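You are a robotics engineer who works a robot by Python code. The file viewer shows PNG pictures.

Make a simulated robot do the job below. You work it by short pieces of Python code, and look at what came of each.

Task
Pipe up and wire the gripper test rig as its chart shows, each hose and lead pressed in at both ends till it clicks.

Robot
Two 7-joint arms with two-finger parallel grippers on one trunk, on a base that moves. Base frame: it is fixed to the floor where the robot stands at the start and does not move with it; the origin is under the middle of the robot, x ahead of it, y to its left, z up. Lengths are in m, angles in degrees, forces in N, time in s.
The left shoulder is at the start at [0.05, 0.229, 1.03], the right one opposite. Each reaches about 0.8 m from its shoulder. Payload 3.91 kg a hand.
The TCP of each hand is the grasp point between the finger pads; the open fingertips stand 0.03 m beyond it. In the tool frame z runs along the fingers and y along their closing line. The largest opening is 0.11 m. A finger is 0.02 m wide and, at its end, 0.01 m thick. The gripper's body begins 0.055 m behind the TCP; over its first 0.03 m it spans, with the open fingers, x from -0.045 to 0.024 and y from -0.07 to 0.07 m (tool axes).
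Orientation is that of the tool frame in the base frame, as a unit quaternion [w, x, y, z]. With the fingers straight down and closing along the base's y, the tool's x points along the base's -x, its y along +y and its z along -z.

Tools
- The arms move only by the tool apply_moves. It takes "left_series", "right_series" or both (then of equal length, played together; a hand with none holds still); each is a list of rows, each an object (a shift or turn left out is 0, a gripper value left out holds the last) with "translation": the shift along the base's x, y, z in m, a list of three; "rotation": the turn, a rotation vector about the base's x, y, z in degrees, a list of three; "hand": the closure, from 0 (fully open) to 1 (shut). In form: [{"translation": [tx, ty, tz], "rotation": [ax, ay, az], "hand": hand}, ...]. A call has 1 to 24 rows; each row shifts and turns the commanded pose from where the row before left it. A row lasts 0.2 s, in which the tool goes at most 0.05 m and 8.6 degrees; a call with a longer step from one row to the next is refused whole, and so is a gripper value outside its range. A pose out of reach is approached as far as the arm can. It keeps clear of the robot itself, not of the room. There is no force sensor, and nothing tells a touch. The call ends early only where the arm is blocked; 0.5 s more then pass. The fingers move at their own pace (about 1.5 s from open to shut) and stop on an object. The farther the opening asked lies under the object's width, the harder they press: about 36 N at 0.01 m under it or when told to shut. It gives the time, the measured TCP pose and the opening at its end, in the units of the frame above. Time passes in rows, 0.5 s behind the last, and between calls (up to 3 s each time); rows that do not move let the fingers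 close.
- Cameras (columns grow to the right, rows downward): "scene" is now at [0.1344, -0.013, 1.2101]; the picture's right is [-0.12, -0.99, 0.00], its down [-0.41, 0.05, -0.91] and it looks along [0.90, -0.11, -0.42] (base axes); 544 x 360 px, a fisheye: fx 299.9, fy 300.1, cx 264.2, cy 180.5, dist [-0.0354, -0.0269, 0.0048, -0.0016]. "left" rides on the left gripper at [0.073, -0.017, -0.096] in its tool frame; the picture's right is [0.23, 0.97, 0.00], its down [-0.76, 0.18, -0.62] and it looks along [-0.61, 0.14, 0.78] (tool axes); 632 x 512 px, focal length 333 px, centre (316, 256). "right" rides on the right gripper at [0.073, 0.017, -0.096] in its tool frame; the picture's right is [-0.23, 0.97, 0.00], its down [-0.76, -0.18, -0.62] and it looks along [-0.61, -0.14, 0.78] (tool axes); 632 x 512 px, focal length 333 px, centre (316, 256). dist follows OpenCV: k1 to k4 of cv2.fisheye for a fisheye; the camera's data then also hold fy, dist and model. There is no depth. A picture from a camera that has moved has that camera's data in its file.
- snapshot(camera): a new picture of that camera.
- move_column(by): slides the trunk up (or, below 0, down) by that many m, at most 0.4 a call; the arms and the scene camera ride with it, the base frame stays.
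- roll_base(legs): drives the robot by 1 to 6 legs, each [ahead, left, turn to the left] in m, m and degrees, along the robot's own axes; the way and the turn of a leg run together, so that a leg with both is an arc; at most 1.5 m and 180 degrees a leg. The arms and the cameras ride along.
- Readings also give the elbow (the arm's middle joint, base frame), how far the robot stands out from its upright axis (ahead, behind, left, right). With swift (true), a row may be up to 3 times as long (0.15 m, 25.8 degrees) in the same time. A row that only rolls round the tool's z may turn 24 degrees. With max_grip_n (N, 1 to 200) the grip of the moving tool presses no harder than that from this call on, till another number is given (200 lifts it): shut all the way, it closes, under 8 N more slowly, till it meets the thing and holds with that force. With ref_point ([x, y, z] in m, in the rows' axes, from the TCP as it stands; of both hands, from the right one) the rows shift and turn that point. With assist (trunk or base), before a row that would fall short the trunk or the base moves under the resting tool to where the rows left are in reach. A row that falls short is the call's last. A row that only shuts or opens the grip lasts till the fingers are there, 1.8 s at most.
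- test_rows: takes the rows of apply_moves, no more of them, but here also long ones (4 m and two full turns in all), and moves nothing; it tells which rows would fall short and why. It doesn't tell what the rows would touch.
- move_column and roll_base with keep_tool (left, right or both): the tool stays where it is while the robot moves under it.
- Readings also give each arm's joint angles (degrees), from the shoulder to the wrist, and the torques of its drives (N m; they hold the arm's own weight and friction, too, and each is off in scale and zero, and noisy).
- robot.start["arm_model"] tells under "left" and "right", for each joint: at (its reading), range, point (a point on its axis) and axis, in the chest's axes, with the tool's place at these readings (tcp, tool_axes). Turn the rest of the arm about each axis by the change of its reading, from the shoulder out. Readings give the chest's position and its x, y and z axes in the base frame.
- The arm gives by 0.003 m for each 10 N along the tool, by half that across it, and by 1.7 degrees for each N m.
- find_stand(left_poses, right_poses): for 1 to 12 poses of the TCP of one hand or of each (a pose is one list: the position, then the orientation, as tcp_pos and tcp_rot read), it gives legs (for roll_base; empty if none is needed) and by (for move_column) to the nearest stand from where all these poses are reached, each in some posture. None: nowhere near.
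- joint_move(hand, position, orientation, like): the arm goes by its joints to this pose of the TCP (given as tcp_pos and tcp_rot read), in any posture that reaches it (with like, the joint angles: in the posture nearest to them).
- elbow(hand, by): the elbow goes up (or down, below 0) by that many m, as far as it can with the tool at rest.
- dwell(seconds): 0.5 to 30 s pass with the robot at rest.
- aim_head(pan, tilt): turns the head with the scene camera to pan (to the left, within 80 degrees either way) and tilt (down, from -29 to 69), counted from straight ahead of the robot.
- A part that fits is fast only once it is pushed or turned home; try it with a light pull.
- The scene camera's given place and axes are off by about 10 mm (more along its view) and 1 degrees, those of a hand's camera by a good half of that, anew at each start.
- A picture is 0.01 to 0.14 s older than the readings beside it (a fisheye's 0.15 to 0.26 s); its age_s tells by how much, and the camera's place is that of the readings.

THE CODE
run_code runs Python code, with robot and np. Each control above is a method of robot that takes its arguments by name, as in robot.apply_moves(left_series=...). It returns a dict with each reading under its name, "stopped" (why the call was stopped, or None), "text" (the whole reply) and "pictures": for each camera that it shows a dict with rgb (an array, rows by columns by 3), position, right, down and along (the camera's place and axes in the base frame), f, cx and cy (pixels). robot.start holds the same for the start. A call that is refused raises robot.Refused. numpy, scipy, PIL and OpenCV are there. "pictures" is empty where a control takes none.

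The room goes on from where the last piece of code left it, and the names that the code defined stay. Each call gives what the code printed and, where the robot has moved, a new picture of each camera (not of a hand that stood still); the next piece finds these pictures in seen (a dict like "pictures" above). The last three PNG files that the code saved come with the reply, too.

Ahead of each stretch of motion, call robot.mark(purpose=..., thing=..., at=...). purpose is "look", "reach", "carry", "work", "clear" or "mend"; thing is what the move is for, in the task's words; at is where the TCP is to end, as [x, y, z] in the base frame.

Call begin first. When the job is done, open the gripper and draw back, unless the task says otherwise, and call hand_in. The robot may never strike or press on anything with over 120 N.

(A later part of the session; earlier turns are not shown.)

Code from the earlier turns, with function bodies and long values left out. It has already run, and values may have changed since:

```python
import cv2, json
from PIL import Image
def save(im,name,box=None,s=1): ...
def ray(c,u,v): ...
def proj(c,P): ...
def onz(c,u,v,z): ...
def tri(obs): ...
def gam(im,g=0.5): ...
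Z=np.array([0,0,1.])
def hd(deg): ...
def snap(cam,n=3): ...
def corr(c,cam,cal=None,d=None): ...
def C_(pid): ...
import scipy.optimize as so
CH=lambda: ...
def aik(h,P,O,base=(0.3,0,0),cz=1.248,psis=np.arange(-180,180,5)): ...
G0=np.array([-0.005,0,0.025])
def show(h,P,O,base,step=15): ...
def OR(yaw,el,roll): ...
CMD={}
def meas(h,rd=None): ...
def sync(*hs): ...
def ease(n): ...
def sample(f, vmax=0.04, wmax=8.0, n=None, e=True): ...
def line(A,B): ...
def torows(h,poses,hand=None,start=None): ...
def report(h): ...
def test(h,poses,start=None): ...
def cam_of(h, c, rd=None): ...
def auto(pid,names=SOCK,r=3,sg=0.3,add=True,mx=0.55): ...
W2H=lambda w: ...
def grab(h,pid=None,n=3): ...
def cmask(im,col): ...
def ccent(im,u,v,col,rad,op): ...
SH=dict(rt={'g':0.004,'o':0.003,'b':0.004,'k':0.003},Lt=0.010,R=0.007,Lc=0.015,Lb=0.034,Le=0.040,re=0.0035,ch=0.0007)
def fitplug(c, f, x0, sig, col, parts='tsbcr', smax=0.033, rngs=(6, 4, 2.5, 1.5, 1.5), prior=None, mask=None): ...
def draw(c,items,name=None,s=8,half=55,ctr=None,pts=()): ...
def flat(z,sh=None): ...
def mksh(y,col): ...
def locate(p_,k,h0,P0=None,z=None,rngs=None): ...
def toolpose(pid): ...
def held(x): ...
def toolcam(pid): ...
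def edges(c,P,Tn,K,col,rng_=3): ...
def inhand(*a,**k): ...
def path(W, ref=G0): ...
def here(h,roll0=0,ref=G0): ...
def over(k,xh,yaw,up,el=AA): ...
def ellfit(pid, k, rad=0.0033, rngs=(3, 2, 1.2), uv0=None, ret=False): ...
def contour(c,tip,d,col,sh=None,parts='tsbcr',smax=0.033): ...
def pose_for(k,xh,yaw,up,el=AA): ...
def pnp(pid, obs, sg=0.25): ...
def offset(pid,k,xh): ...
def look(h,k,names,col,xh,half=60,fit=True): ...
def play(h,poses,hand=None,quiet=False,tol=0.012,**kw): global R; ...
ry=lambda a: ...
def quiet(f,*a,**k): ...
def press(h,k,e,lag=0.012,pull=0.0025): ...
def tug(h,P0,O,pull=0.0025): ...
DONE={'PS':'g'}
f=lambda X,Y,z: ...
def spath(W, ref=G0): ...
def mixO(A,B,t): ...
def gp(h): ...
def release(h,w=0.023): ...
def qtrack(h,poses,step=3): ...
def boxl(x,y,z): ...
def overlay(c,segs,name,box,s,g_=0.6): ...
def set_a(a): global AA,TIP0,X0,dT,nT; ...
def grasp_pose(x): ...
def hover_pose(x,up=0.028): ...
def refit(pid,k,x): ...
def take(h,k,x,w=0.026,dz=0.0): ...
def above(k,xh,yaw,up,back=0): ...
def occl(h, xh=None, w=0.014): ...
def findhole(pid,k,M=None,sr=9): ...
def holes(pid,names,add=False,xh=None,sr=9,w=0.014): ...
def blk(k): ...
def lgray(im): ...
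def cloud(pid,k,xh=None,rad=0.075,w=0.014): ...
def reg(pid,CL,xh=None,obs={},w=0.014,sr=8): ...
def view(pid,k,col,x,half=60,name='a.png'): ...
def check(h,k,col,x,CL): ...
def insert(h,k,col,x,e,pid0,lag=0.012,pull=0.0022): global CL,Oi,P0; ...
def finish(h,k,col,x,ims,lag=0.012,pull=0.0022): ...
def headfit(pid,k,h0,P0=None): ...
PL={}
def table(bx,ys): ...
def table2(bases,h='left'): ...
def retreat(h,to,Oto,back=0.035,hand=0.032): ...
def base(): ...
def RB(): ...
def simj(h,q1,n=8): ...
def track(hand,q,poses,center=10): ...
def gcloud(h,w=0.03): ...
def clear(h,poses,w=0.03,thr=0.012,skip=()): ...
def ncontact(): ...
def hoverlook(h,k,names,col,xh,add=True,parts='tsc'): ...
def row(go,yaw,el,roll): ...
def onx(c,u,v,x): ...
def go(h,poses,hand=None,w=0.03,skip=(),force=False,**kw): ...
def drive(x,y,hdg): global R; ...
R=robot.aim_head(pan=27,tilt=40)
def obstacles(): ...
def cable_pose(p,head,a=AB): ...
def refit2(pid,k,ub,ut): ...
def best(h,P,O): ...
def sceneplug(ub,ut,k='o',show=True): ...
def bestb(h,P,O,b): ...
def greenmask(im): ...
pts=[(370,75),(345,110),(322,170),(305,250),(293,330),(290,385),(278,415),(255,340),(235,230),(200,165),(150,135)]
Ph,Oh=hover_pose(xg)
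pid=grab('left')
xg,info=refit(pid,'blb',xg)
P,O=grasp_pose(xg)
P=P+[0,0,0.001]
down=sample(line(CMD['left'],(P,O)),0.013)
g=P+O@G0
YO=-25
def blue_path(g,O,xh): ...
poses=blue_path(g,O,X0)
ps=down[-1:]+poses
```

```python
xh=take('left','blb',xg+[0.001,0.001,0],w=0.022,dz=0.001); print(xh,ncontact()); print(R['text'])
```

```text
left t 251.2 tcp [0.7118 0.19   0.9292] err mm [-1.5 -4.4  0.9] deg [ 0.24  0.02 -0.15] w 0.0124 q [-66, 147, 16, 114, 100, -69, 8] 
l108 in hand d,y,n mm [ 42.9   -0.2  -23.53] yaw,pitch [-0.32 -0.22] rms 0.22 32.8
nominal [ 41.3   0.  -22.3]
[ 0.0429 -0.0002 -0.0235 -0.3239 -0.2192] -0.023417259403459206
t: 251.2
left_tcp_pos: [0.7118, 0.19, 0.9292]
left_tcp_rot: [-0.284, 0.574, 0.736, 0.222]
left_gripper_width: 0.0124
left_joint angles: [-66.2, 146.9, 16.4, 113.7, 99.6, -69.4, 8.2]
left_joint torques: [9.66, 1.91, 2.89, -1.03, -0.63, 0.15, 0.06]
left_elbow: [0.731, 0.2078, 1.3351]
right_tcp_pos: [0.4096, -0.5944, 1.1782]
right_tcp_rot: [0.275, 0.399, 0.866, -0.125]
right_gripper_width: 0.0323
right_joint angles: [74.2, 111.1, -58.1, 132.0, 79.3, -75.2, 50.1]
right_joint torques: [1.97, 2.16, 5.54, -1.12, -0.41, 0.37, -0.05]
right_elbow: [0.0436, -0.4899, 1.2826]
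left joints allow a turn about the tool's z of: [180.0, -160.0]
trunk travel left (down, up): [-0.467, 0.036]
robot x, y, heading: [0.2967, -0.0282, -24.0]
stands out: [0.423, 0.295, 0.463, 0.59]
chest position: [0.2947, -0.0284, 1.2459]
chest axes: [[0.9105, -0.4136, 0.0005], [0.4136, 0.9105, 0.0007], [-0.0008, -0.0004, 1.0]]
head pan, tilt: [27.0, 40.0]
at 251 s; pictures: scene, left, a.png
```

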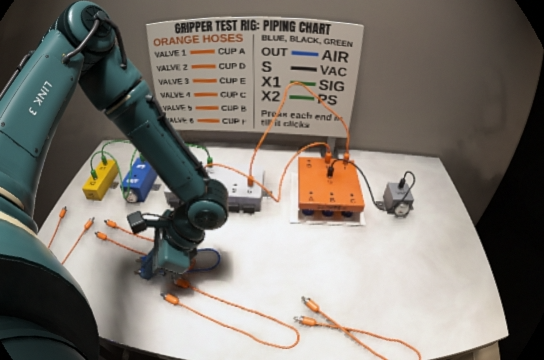

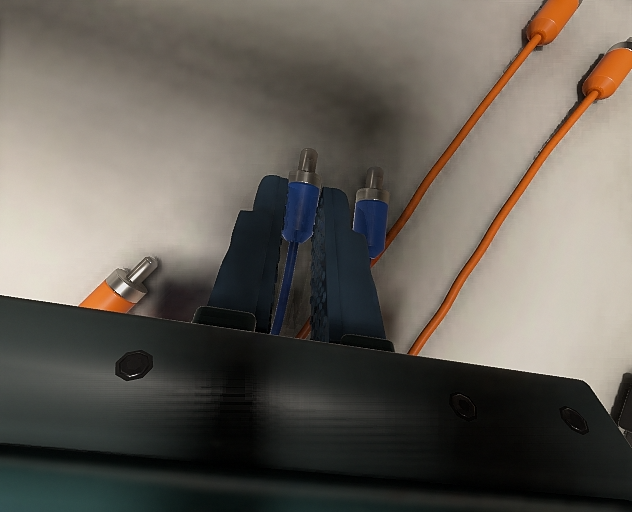

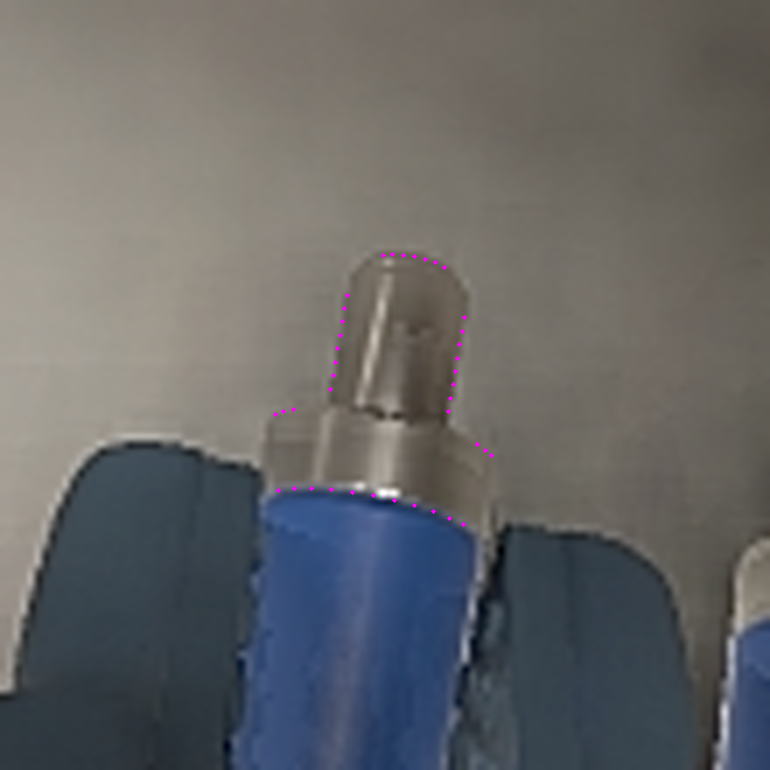

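```python
xh[2]=0.5*(xh[2]+ncontact()); g,O=gp('left'); poses=blue_path(g,O,xh)
print(np.round([p[0]+p[1]@G0 for p in poses],3))
print(robot.test_rows(left_series=torows('left',poses))['text'])
robot.mark(purpose='carry',thing='blue hose plug to OUT',at=poses[-1][0].tolist())
play('left',poses[:10])
c,_=snap('scene',1); save(gam(c['rgb'],0.8),'b.png',(0,60,260,330),4)
```

```text
[[0.71  0.207 0.926]
 [0.71  0.207 0.964]
 [0.709 0.209 1.003]
 [0.705 0.215 1.041]
 [0.7   0.223 1.078]
 [0.696 0.233 1.114]
 [0.692 0.248 1.149]
 [0.687 0.268 1.181]
 [0.686 0.287 1.199]
 [0.7   0.294 1.19 ]
 [0.726 0.299 1.173]
 [0.752 0.303 1.155]
 [0.773 0.308 1.141]
 [0.792 0.314 1.127]
 [0.812 0.319 1.113]
 [0.832 0.323 1.098]
 [0.854 0.325 1.08 ]
 [0.883 0.323 1.057]
 [0.912 0.317 1.032]
 [0.934 0.31  1.001]
 [0.941 0.306 0.984]]
every row is in reach
left t 253.7 tcp [0.6962 0.2885 1.2177] err mm [-1.2 -2.6  2.6] deg [ 0.17 -0.02 -0.21] w 0.0124 q [34, 128, -21, 127, 112, -96, -18]
at 254 s; pictures: scene, left, b.png
```

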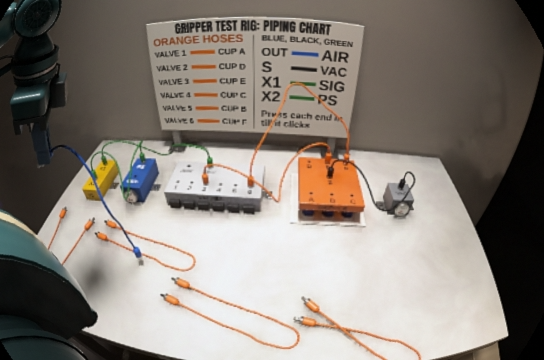

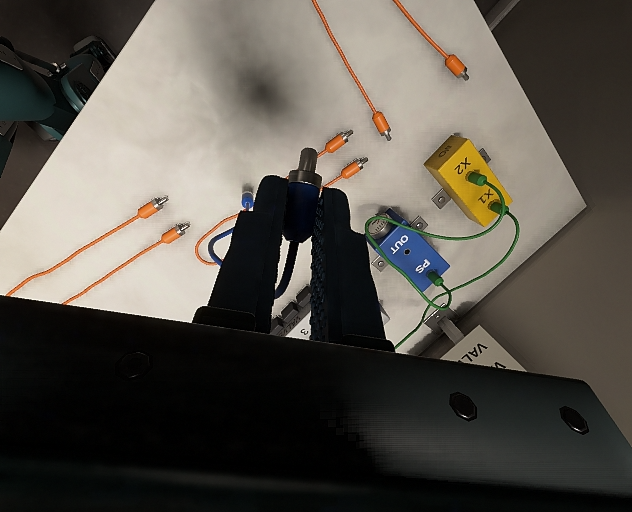

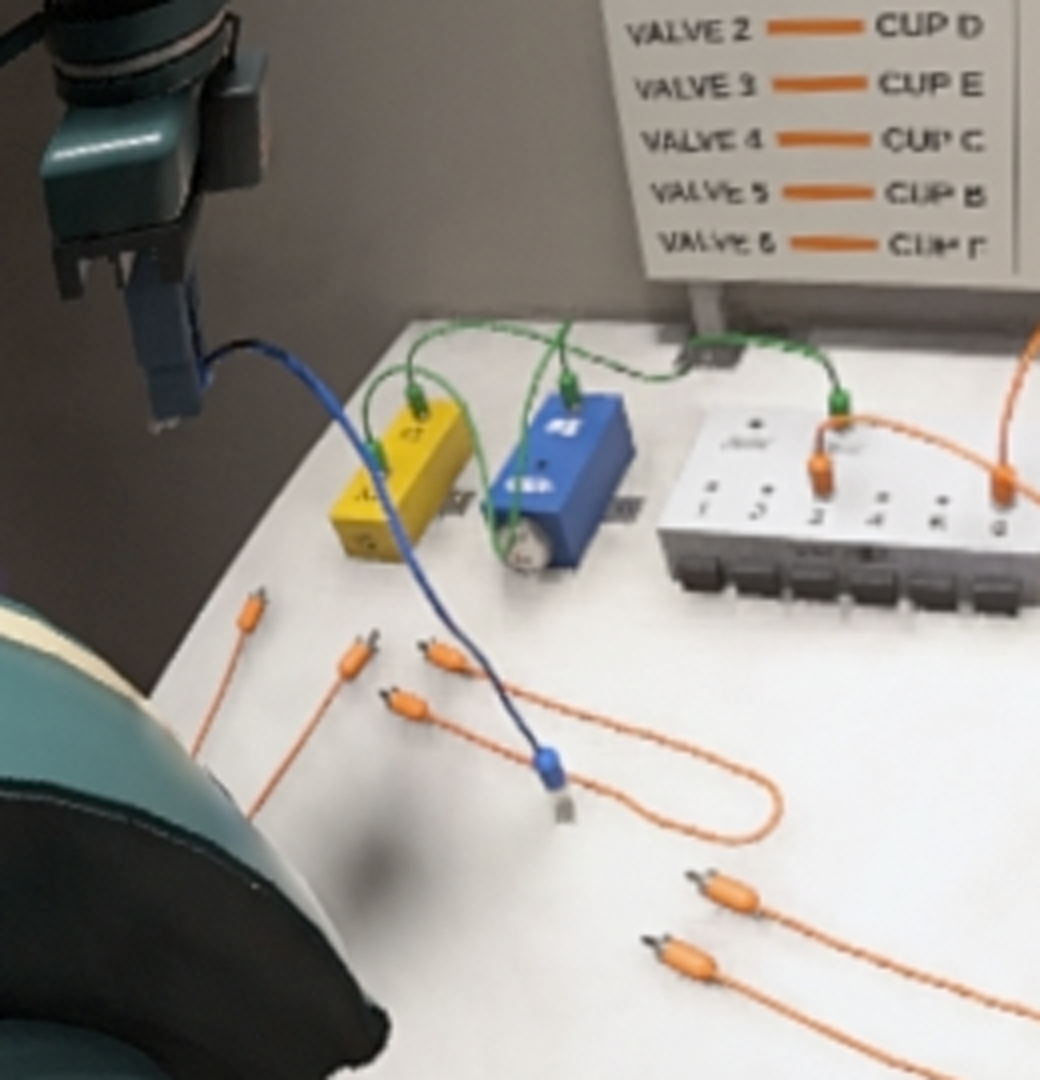

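```python
pid=grab('left',n=2); ch=C_(pid); c,_=snap('scene',2); cs=corr(c,'scene')
save(gam(ch['rgb'],0.8),'a.png',(190,110,540,360),3.5); save(gam(c['rgb'],0.8),'b.png',(80,130,240,310),6)
M=greenmask(ch['rgb'])
for i,(U,V) in enumerate(pts):
    u,v=80+U/6-.5,130+V/6-.5; p,d=ray(cs,u,v); hits=[]
    for z in np.arange(0.90,1.10,0.001):
        Q=p+d*(z-p[2])/d[2]; a,b=proj(ch,Q)
        if 0<=a<631 and 0<=b<511 and M[int(round(b)),int(round(a))]: hits.append(z)
    gr=np.split(np.array(hits),np.where(np.diff(hits)>0.0025)[0]+1) if hits else []
    print((U,V),[np.round(p+d*(g_.mean()-p[2])/d[2],3).tolist() for g_ in gr])
```

```text
(370, 75) [[0.995, 0.293, 1.013], [0.975, 0.281, 1.026], [0.948, 0.265, 1.045]]
(345, 110) [[1.13, 0.391, 0.902], [0.985, 0.303, 1.003], [0.948, 0.281, 1.028]]
(322, 170) [[0.958, 0.305, 0.992], [0.924, 0.283, 1.018]]
(305, 250) [[1.006, 0.358, 0.911], [0.897, 0.283, 1.002]]
(293, 330) [[0.939, 0.332, 0.922], [0.877, 0.287, 0.98]]
(290, 385) [[0.908, 0.321, 0.921], [0.867, 0.29, 0.961]]
(278, 415) [[0.876, 0.308, 0.936]]
(255, 340) [[0.901, 0.324, 0.951], [0.856, 0.29, 0.993]]
(235, 230) [[0.943, 0.346, 0.973], [0.863, 0.287, 1.037]]
(200, 165) [[1.07, 0.449, 0.91], [0.992, 0.39, 0.969], [0.86, 0.29, 1.067]]
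(150, 135) [[1.014, 0.43, 0.969], [0.966, 0.392, 1.003], [0.95, 0.379, 1.015], [0.842, 0.293, 1.093]]
at 255 s; pictures: a.png, b.png
```

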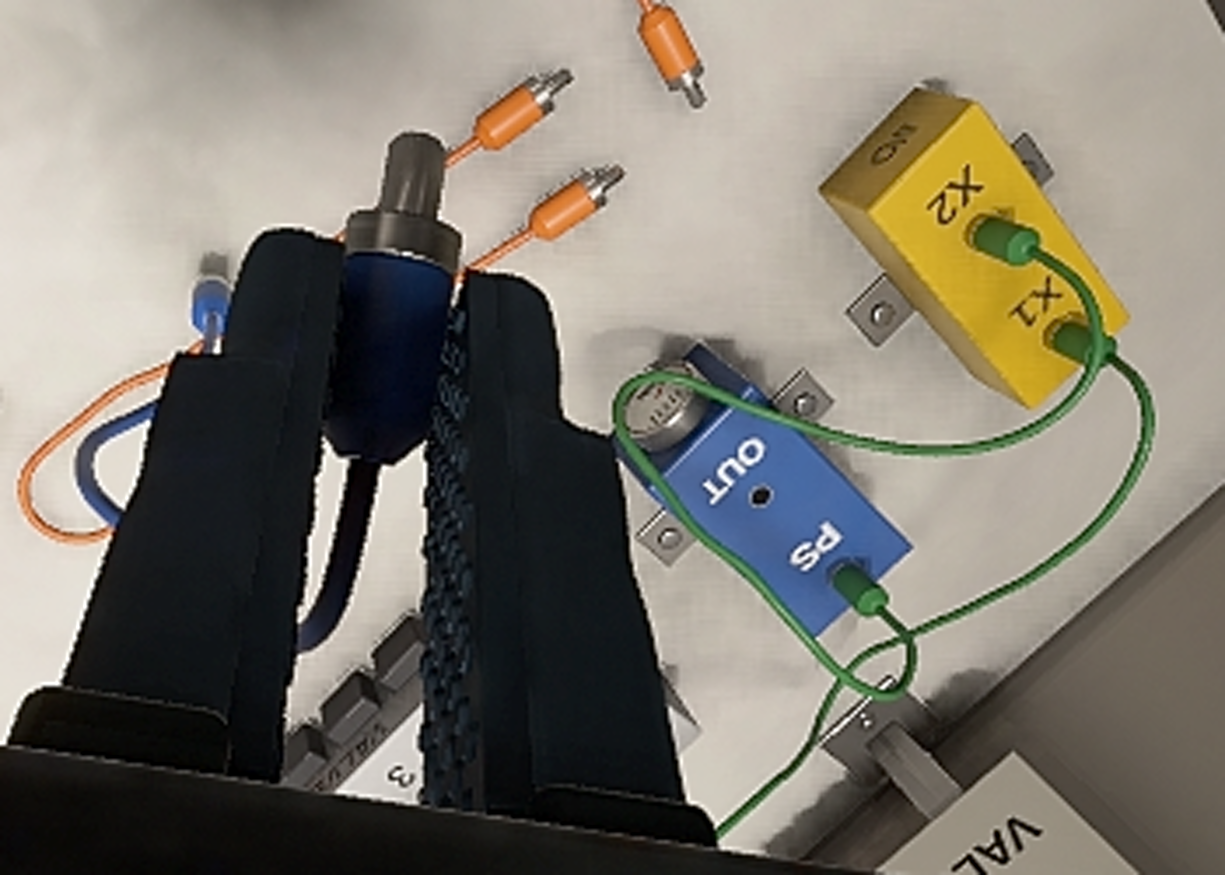

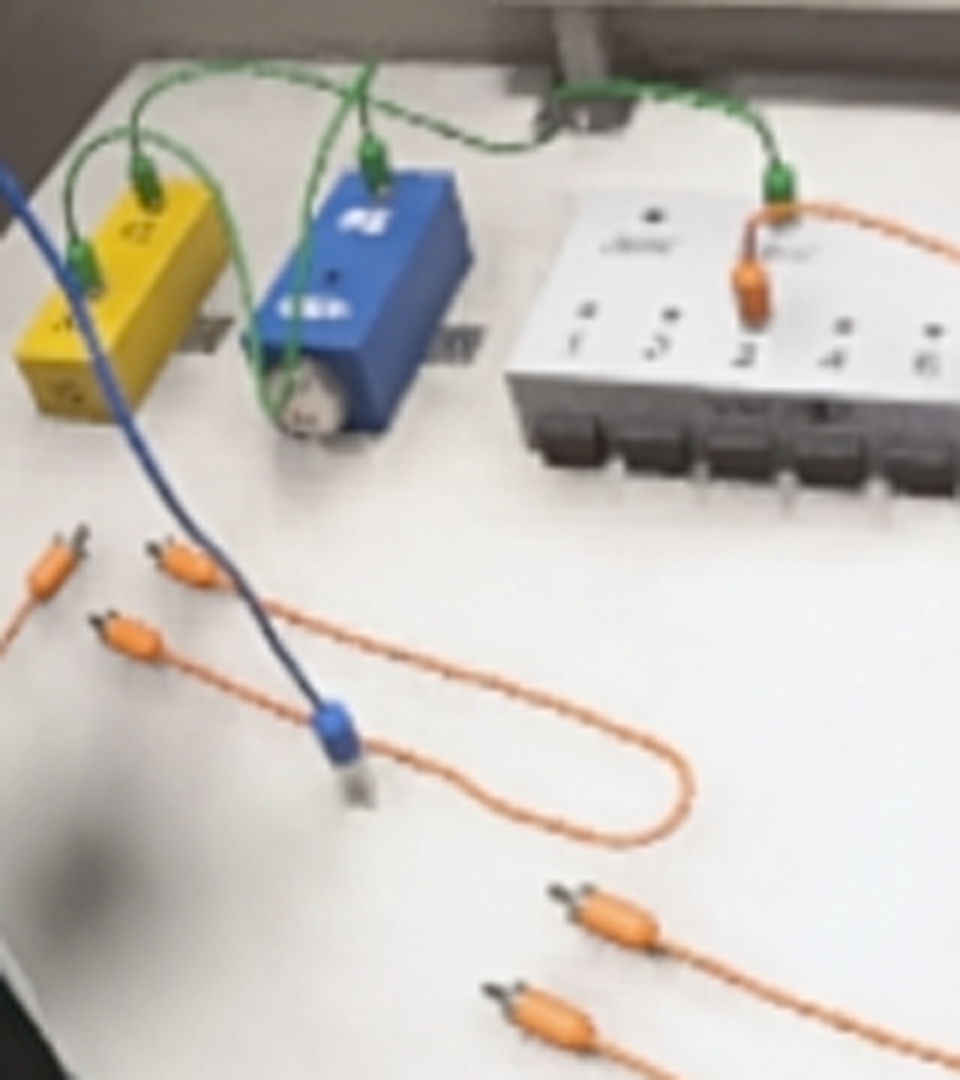

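```python
print(tri([(cs,135.3,252),(ch,249.5,194)]))
g,O=gp('left'); g1_,O1=above('OUT',xh,YO,0.035,0.02); g2_,O2=above('OUT',xh,YO,0.004)
poses=sample(spath([(g,O),(np.array([0.695,0.345,1.135]),mixO(O,O2,0.12)),(np.array([0.76,0.355,1.09]),mixO(O,O2,0.45)),(np.array([0.86,0.345,1.055]),mixO(O,O2,0.88)),(g1_,O1),(g2_,O2)]),0.04)
print(len(poses)); robot.mark(purpose='carry',thing='blue hose plug to OUT',at=poses[-1][0].tolist())
go('left',poses[:-2],w=0.0125)
pid=grab('left'); ob=holes(pid,['OUT'],False,xh); c,_=snap('scene',2); save(gam(c['rgb'],0.8),'b.png',(20,110,240,310),5)
```

```text
(array([0.7341, 0.2326, 0.9306]), [array([-0.6,  0.7]), array([0.6, 1.6])])
13
q [72, 125, -74, 120, 97, -66, -21] [73, 109, -92, 104, 100, -25, -13] max err 0.0
near: {} of 11
left t 257.7 tcp [0.8883 0.3296 1.0398] err mm [-1.2 -1.7 -0.7] deg [ 0.09 -0.09 -0.08] w 0.0124 q [64, 108, -86, 104, 102, -22, -14] 
l110 OUT:d[0.3, -0.9] sc0.99 rms0.17 n36
at 258 s; pictures: scene, left, b.png
```

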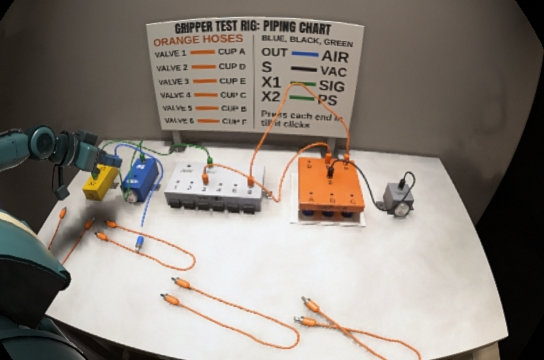

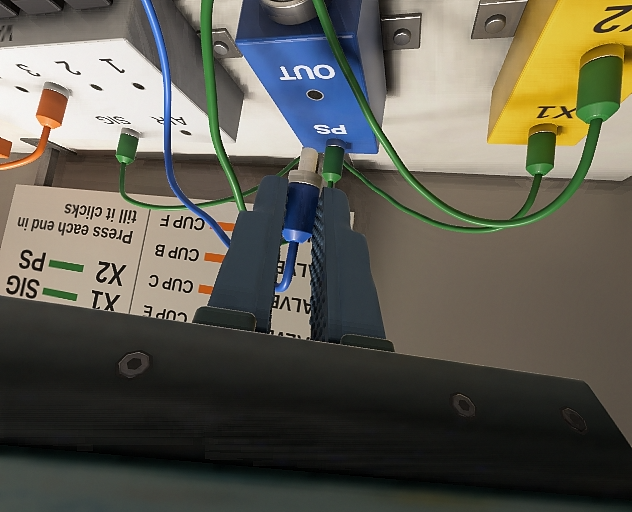

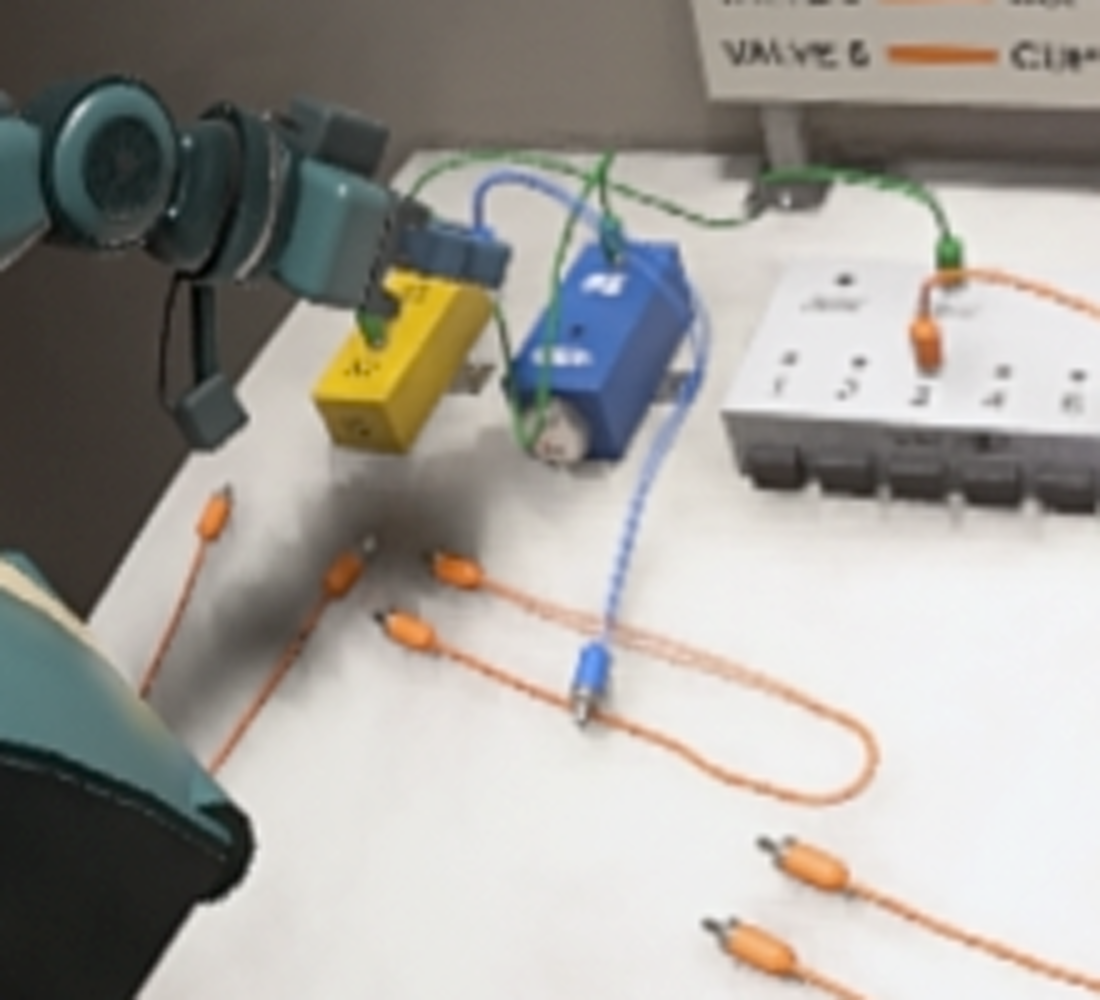

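```python
play('left',[(p+[0.001,0.0015,0],o) for p,o in poses[-2:]])
pid,x,e=hoverlook('left','OUT',['OUT','V1','V2','AIR'],'b',xh)
```

```text
left t 260.0 tcp [0.9207 0.3171 0.9947] err mm [-1.1 -0.  -1.8] deg [ 0.11 -0.12  0.28] w 0.0124 q [62, 99, -90, 96, 102, -14, -13] 
l111 in hand d,y,n mm [ 42.87  -0.11 -23.43] yaw,pitch [ 0.01 -0.17] rms 0.3 38.8
l111 OUT:d[-1.9, -1.1] sc0.43 rms0.37 n23; V1:d[-2.0, -0.6] sc1.00 rms0.14 n36; V2:d[-1.3, -0.3] sc0.94 rms0.19 n36; AIR:d[-9.5, 8.9] sc0.57 rms0.49 n32 BAD
dp [0.2 0.8 0.2] {'OUT': [0.0, 0.1], 'V1': [0.1, 0.0], 'V2': [-0.1, -0.1]}
tip-hole mm [0.42 2.27 2.34] tool-cmd [-0.69  0.47 -1.74] axis [ 0.004  0.001 -1.   ]
at 260 s; pictures: scene, left, a.png
```

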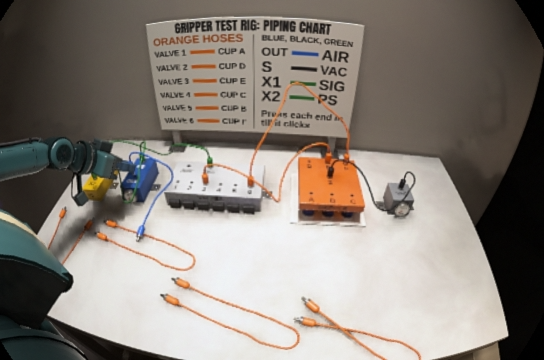

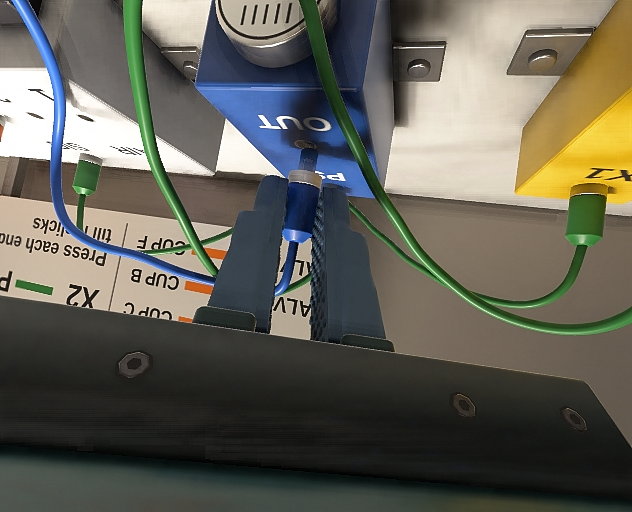

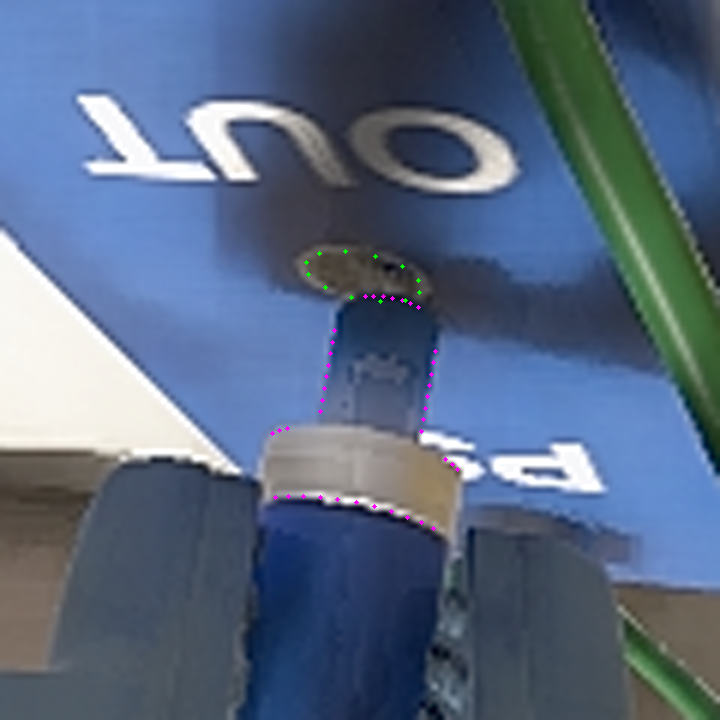

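```python
ok=insert('left','OUT','b',x,e,pid,lag=0.011,pull=0.002); print(ok,DONE)
```

```text
left t 261.1 tcp [0.9207 0.3155 0.9894] err mm [-0.7  0.7  0.7] deg [ 0.04 -0.46  0.17] w 0.0124 q [61, 99, -90, 96, 101, -13, -11] 
reg [ 0.6 -1.6 -0.3] [0.02 0.03 0.16] n 550/602 rms 0.32
slip -0.16 tip-hole mm [ 1.2  -0.58 -3.25] tool-cmd [ 0.41 -0.19  0.33] axis [ 0.006  0.002 -1.   ]
left t 262.0 tcp [0.9213 0.3136 0.9812] err mm [-0.1 -1.2  8.2] deg [-0.14 -1.33  0.38] w 0.0124 q [60, 98, -91, 96, 99, -12, -10] 
[-0.28, 3.07, 2.3, 0.51, 0.11, -0.8, 0.01]
reg [-0.3  1.2 -0.1] [ 0.04 -0.01  0.03] n 292/466 rms 0.34
slip -0.20 tip-hole mm [  0.66  -0.28 -10.72] tool-cmd [-0.41 -0.04  8.41] axis [ 0.012  0.006 -1.   ]
left t 263.1 tcp [0.9217 0.3145 0.9823] err mm [ 0.3 -0.3 -3.7] deg [0.28 0.63 0.29] w 0.0124 q [60, 98, -90, 96, 100, -13, -11] 
[8.04, 7.36, 10.99, 0.12, 0.27, 2.16, 0.03]
reg [ 0.6  0.1 -1.1] [ 0.02 -0.02 -0.03] n 260/462 rms 0.35
slip -0.21 tip-hole mm [  0.96  -0.57 -10.72] tool-cmd [ 0.73 -0.24 -4.21] axis [-0.007  0.004 -1.   ]
HOLDS
True {'PS': 'g', 'X2': 'g', 'F': 'o', 'V6': 'o', 'VAC': 'k', 'S': 'k', 'V3': 'o', 'E': 'o', 'SIG': 'g', 'X1': 'g', 'OUT': 'b'}
at 263 s; pictures: scene, left, a.png
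```

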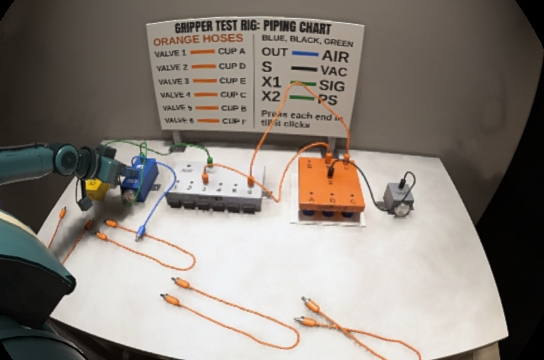

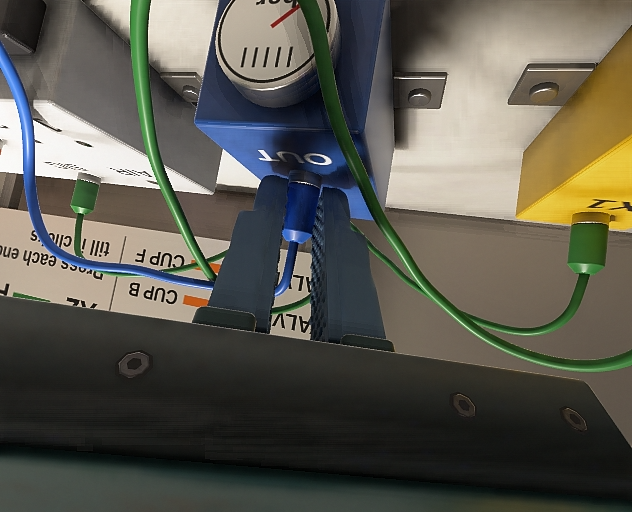

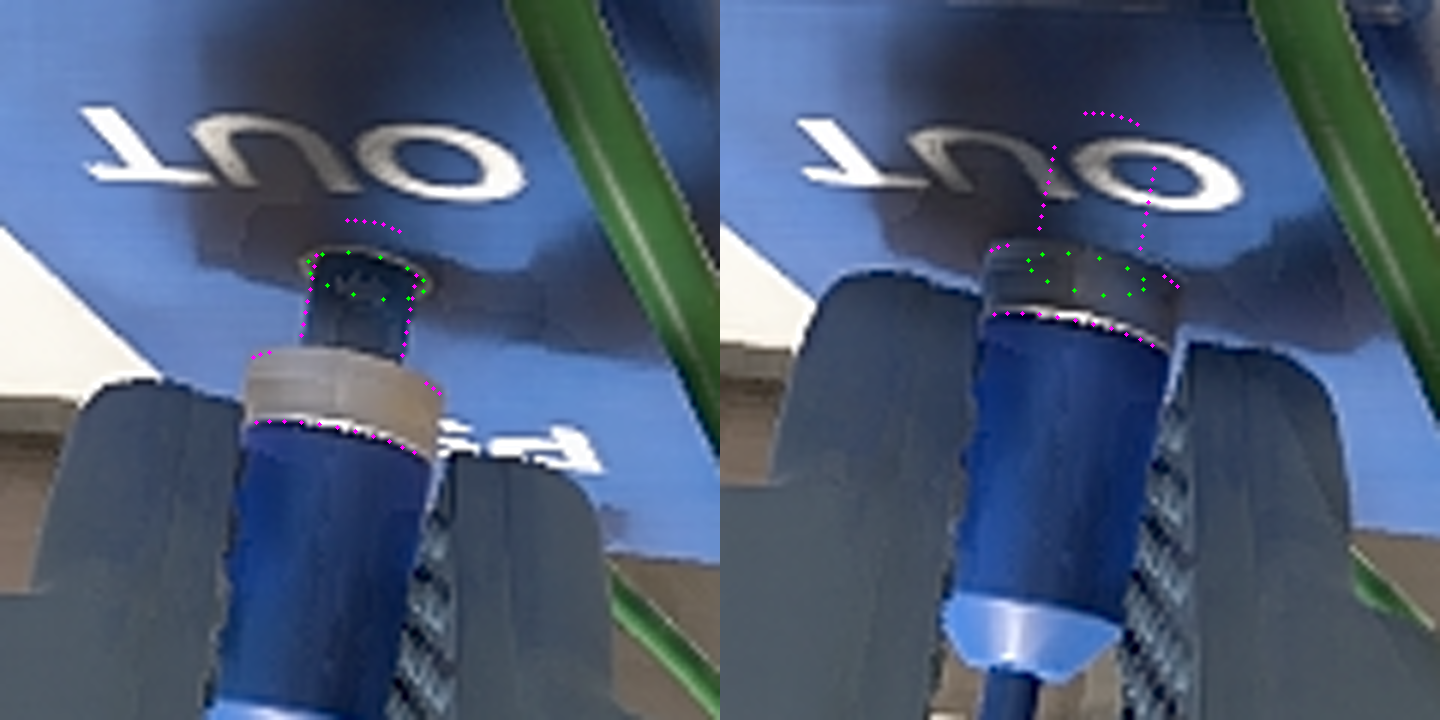

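```python
xg=sceneplug((141.5,231),(138,240),'b',True)
c,_=snap('scene',8); cs=corr(c,'scene'); save(gam(c['rgb'],0.8),'b.png',(90,150,210,280),8)
for a in(42,36,30):
    set_a(a); P,O=grasp_pose(xg); s=aik('left',P,O,base=base()); s=s[(s[:,5]<0)&(s[:,8]>0)]
    print(a,np.round(s[np.argsort(-s[:,7])[:2]]).astype(int) if len(s) else None,end=' '); clear('left',[(P,O)],0.026,thr=0.02)
set_a(42)
```

```text
init [0.814  0.2534 0.905 ] -179.8 fit [   0.8089    0.2538 -187.411 ] 0.37 66.8
42 [[  88   56 -128   60  121  -97   12   18  125]
 [  84   58 -120   60  117  -99   13   16  120]] near: {('fing', 'table'): (0.3, 0), ('rail', 'B'): (17.5, 0), ('rail', 'gB'): (6.9, 0), ('rail', 'plugOUT'): (18.6, 0), ('bump', 'V'): (4.4, 0), ('bump', 'B'): (10.5, 0), ('bump', 'sol'): (14.0, 0), ('bump', 'gB'): (14.4, 0)} of 1
36 [[  90   62 -124   68  116  -93   16   22  120]
 [  85   63 -116   68  112  -95   17   20  115]] near: {('fing', 'table'): (0.4, 0), ('rail', 'gB'): (15.1, 0), ('bump', 'V'): (8.0, 0), ('bump', 'B'): (12.4, 0), ('bump', 'gB'): (14.1, 0)} of 1
30 [[  90   67 -120   75  110  -89   20   26  115]
 [  83   68 -110   75  106  -92   21   23  110]] near: {('fing', 'table'): (0.4, 0), ('bump', 'V'): (15.7, 0), ('bump', 'B'): (16.5, 0), ('bump', 'gB'): (16.5, 0)} of 1
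at 263 s; pictures: a.png, b.png
```

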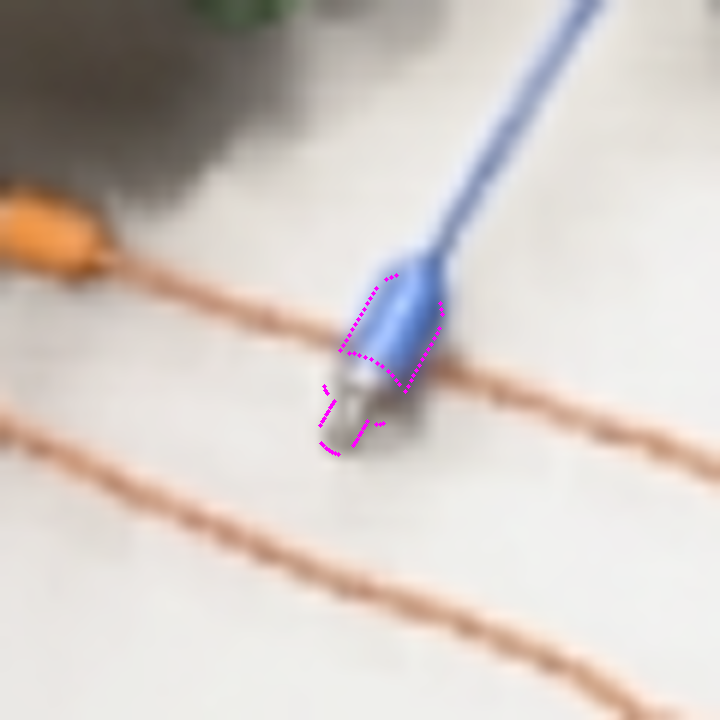

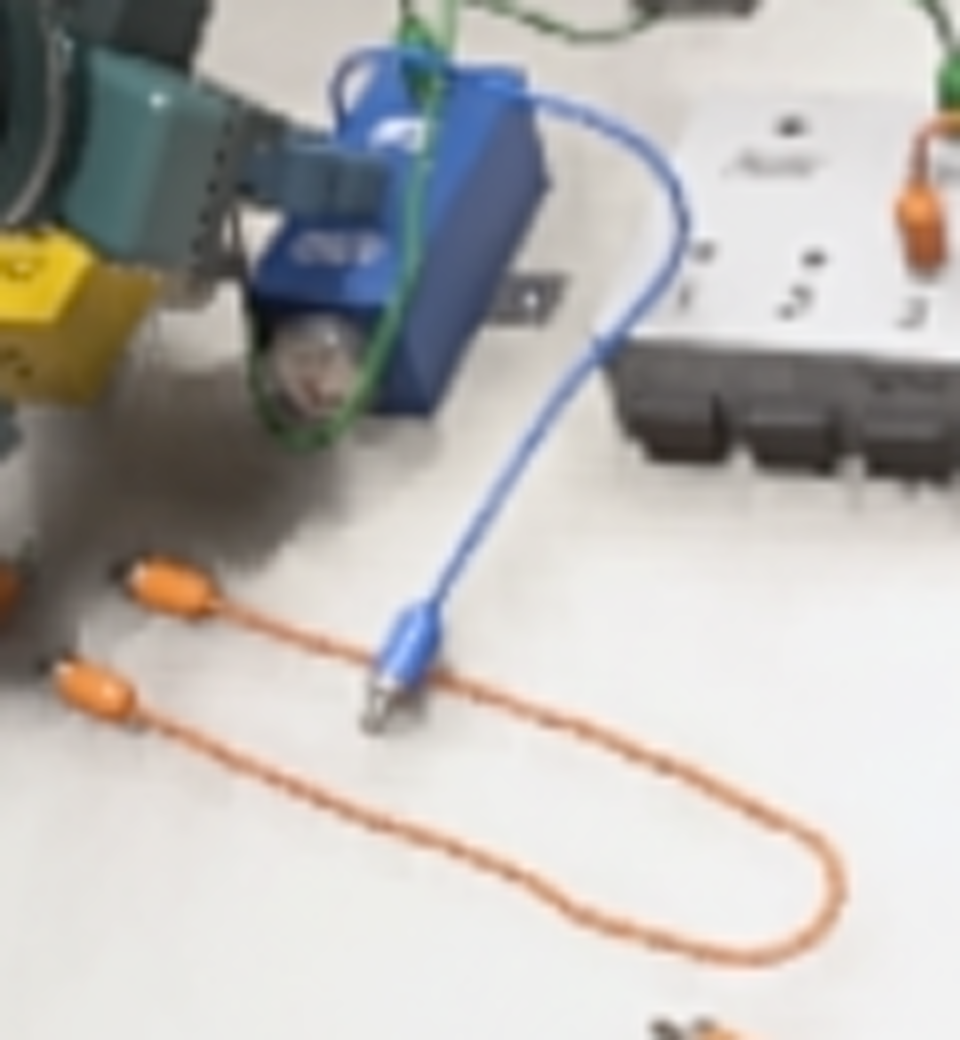

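```python
xg=np.array([0.806,0.253,176.]); set_a(32); Ph,Oh=hover_pose(xg,0.036); g,O=gp('left')
poses=sample(spath([(g,O),(g-O[:,2]*0.055+[0,0,0.008],O),(np.array([0.86,0.32,1.07]),mixO(O,Oh,0.2)),(np.array([0.805,0.27,1.04]),mixO(O,Oh,0.7)),(Ph+[-0.003,0.0,0.03],mixO(O,Oh,0.97)),(Ph,Oh)]),0.04)
print(len(poses)); qtrack('left',poses,2); clear('left',poses+[grasp_pose(xg)],0.03); print(robot.test_rows(left_series=torows('left',poses+[grasp_pose(xg)]))['text'])
```

```text
14
([62, 108, -88, 104, 107, -17, -17], 0.0)
([61, 114, -72, 111, 100, -43, -1], 0.0)
([59, 110, -64, 111, 99, -63, 10], 0.0)
([51, 103, -54, 109, 99, -80, 19], 0.0)
([46, 90, -45, 101, 97, -98, 27], 0.0)
([61, 78, -66, 88, 97, -107, 29], 0.0)
([71, 71, -87, 77, 101, -103, 26], 0.0)
([71, 71, -87, 77, 101, -103, 26], 0.0)
near: {('fing', 'plugOUT'): (9.0, 0), ('fing', 'table'): (0.4, 14), ('bump', 'gB'): (11.9, 14)} of 15
every row is in reach
at 263 s; pictures: scene
```

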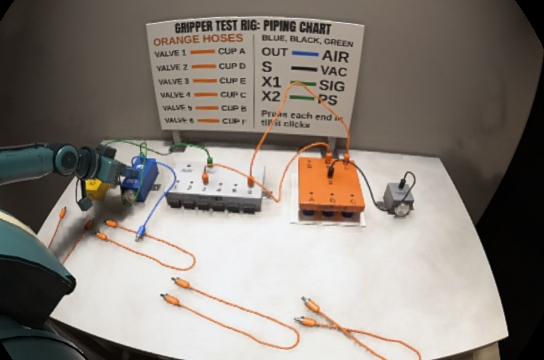

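```python
release('left')
robot.mark(purpose='reach',thing='other plug of the blue hose',at=grasp_pose(xg)[0].tolist())
play('left',poses[:9],hand=[None,None]+[W2H(0.028)]*7)
pA=grab('left'); c,_=snap('scene',5); sA=corr(c,'scene')
save(gam(C_(pA)['rgb'],0.8),'a.png',None,1.6); save(gam(c['rgb'],0.8),'b.png',(90,150,210,280),8)
```

```text
left t 266.0 tcp [0.8049 0.2785 1.0712] err mm [ 1.8 -0.3 -0.9] deg [-0.02 -0.02  0.26] w 0.0282 q [52, 96, -52, 106, 98, -89, 24]
at 266 s; pictures: scene, left, a.png, b.png
```

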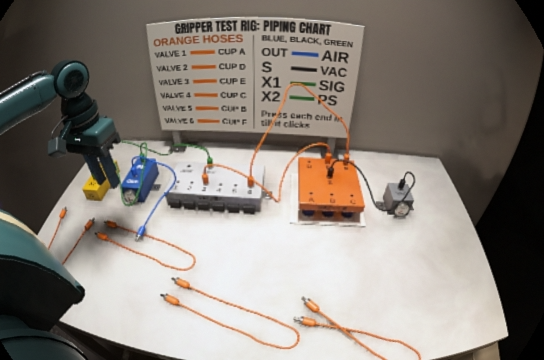

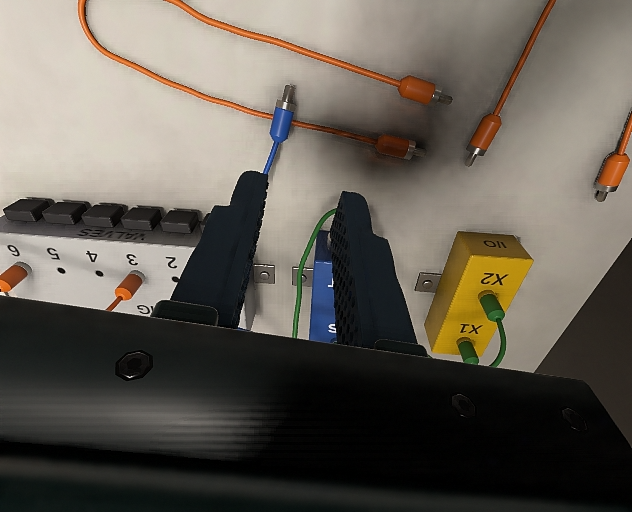

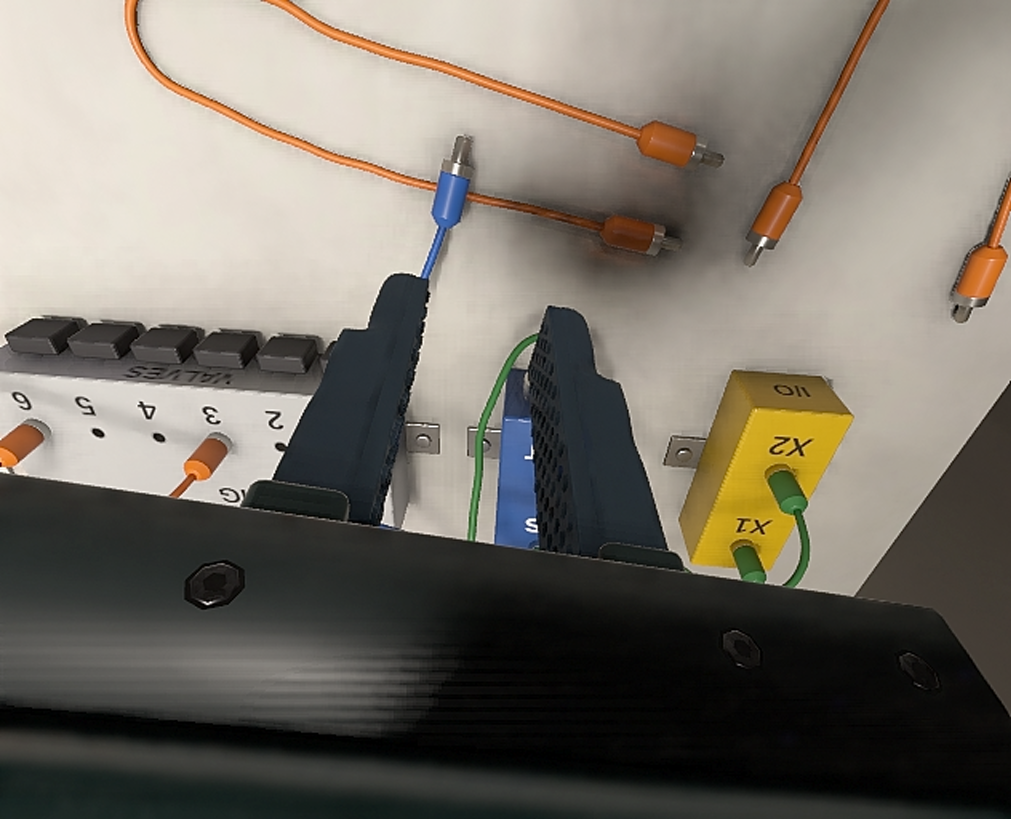

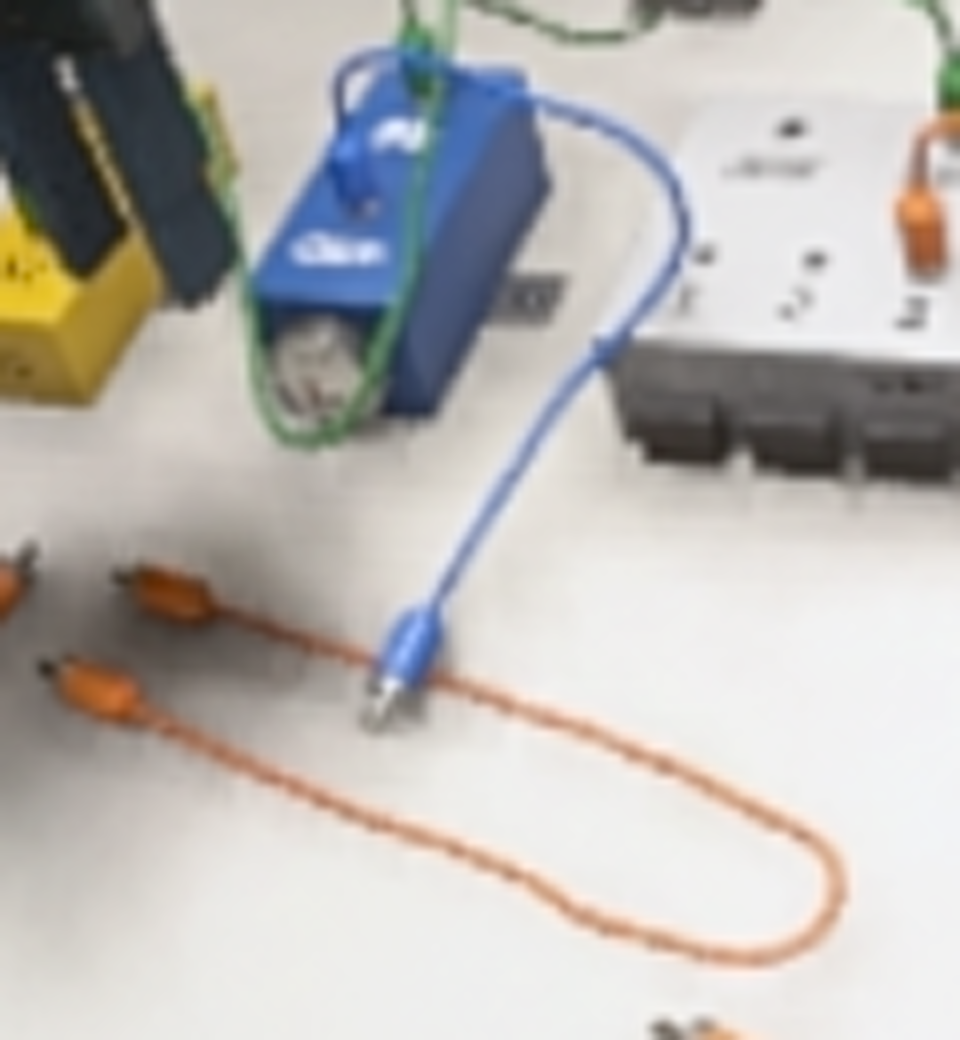

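```python
def tilted(x):
    d=hd(x[3])*np.cos(np.radians(x[4]))-Z*np.sin(np.radians(x[4])); return np.array(x[:3])+d*0.0265,d,SH
def fitmulti(cams,x0,sig,col,rngs=(4,2.5,1.5,1.2,1.2),shift=0.0012,parts='tsbcr'):
    # x: centre, heading, nose-down pitch; each camera may be off by a small shift
    x=np.r_[x0,np.zeros(3*len(cams))]; prior=x.copy(); sg=np.r_[sig,np.repeat(np.broadcast_to(shift,len(cams)),3)]
    def g_(y,i): tip,d,sh=tilted(y[:5]); return tip+y[5+3*i:8+3*i],d,sh
    for rg in rngs:
        EE=[]
        for i,c in enumerate(cams):
            tip,d,sh=g_(x,i); P,Tn,K=contour(c,tip,d,col,sh,parts,0.033); EE.append(edges(c,P,Tn,K,col,min(rg,2) if 'dist' in c and c.get('model') else rg))
        def res(y):
            o=[]
            for i,c in enumerate(cams):
                tip,d,sh=g_(y,i); Q=contour(c,tip,d,col,sh,parts,0.033)[0]; E,n,w=EE[i]; o.append(((proj(c,Q)-E)*n).sum(1)*w/0.4)
            return np.r_[np.concatenate(o),(y-prior)/sg]
        s=so.least_squares(res,x,loss='soft_l1',x_scale=np.minimum(sg,0.01),max_nfev=30); x=s.x
    sd=np.sqrt(np.diag(np.linalg.inv(s.jac.T@s.jac)))[:5]; n=sum(len(e_[2]) for e_ in EE)
    print('fit',np.round(x[:5],4),'sd',np.round(sd,4),'rms',round(float(np.sqrt(np.mean(s.fun[:n]**2))*0.4),2),'shifts',np.round(x[5:]*1e3,1))
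    Image.fromarray(np.hstack([cv2.resize(draw(c,[(*g_(x,i)[:2],col)],None,8,40 if i<len(cams) else 40),(640,640)) for i,c in enumerate(cams)])).save('a.png')
    return x[:5]
for k,ub,ut in(('o1a',(392,146),(422,153)),('o1b',(416,89),(449,99)),('o6a',(485,132),(470,162)),('o6b',(613,170),(601,198))):
    PL[k],info=refit2(pA,k,ub,ut)
ca=C_(pA); pb=onz(ca,282,123,0.909); pt=onz(ca,290,87,0.904); h0=np.degrees(np.arctan2(*(pt-pb)[1::-1])); print(pb,h0)
x5=fitmulti([ca,sA],[*pb,h0,12],np.array([.004,.004,.002,10,10]),'b',shift=[0.0007,0.002])
```

```text
o1a [ 0.8193  0.3349 80.1875] rms 0.19 n 40.1
o1b [ 0.7798  0.3451 76.1189] rms 0.17 n 56.8
o6a [  0.8057   0.4018 -13.1442] rms 0.14 n 66.4
o6b [0.8238 0.5068 6.386 ] rms 0.34 n 38.6
[0.8056 0.2516 0.909 ] 166.4554387278705
fit [  0.8067   0.2506   0.9082 165.3898  11.6863] sd [0.0007 0.0007 0.0011 0.239  0.7833] rms 0.23 shifts [-0.1 -0.  -0.2  1.  -0.1  0.9]
at 266 s; pictures: a.png
```

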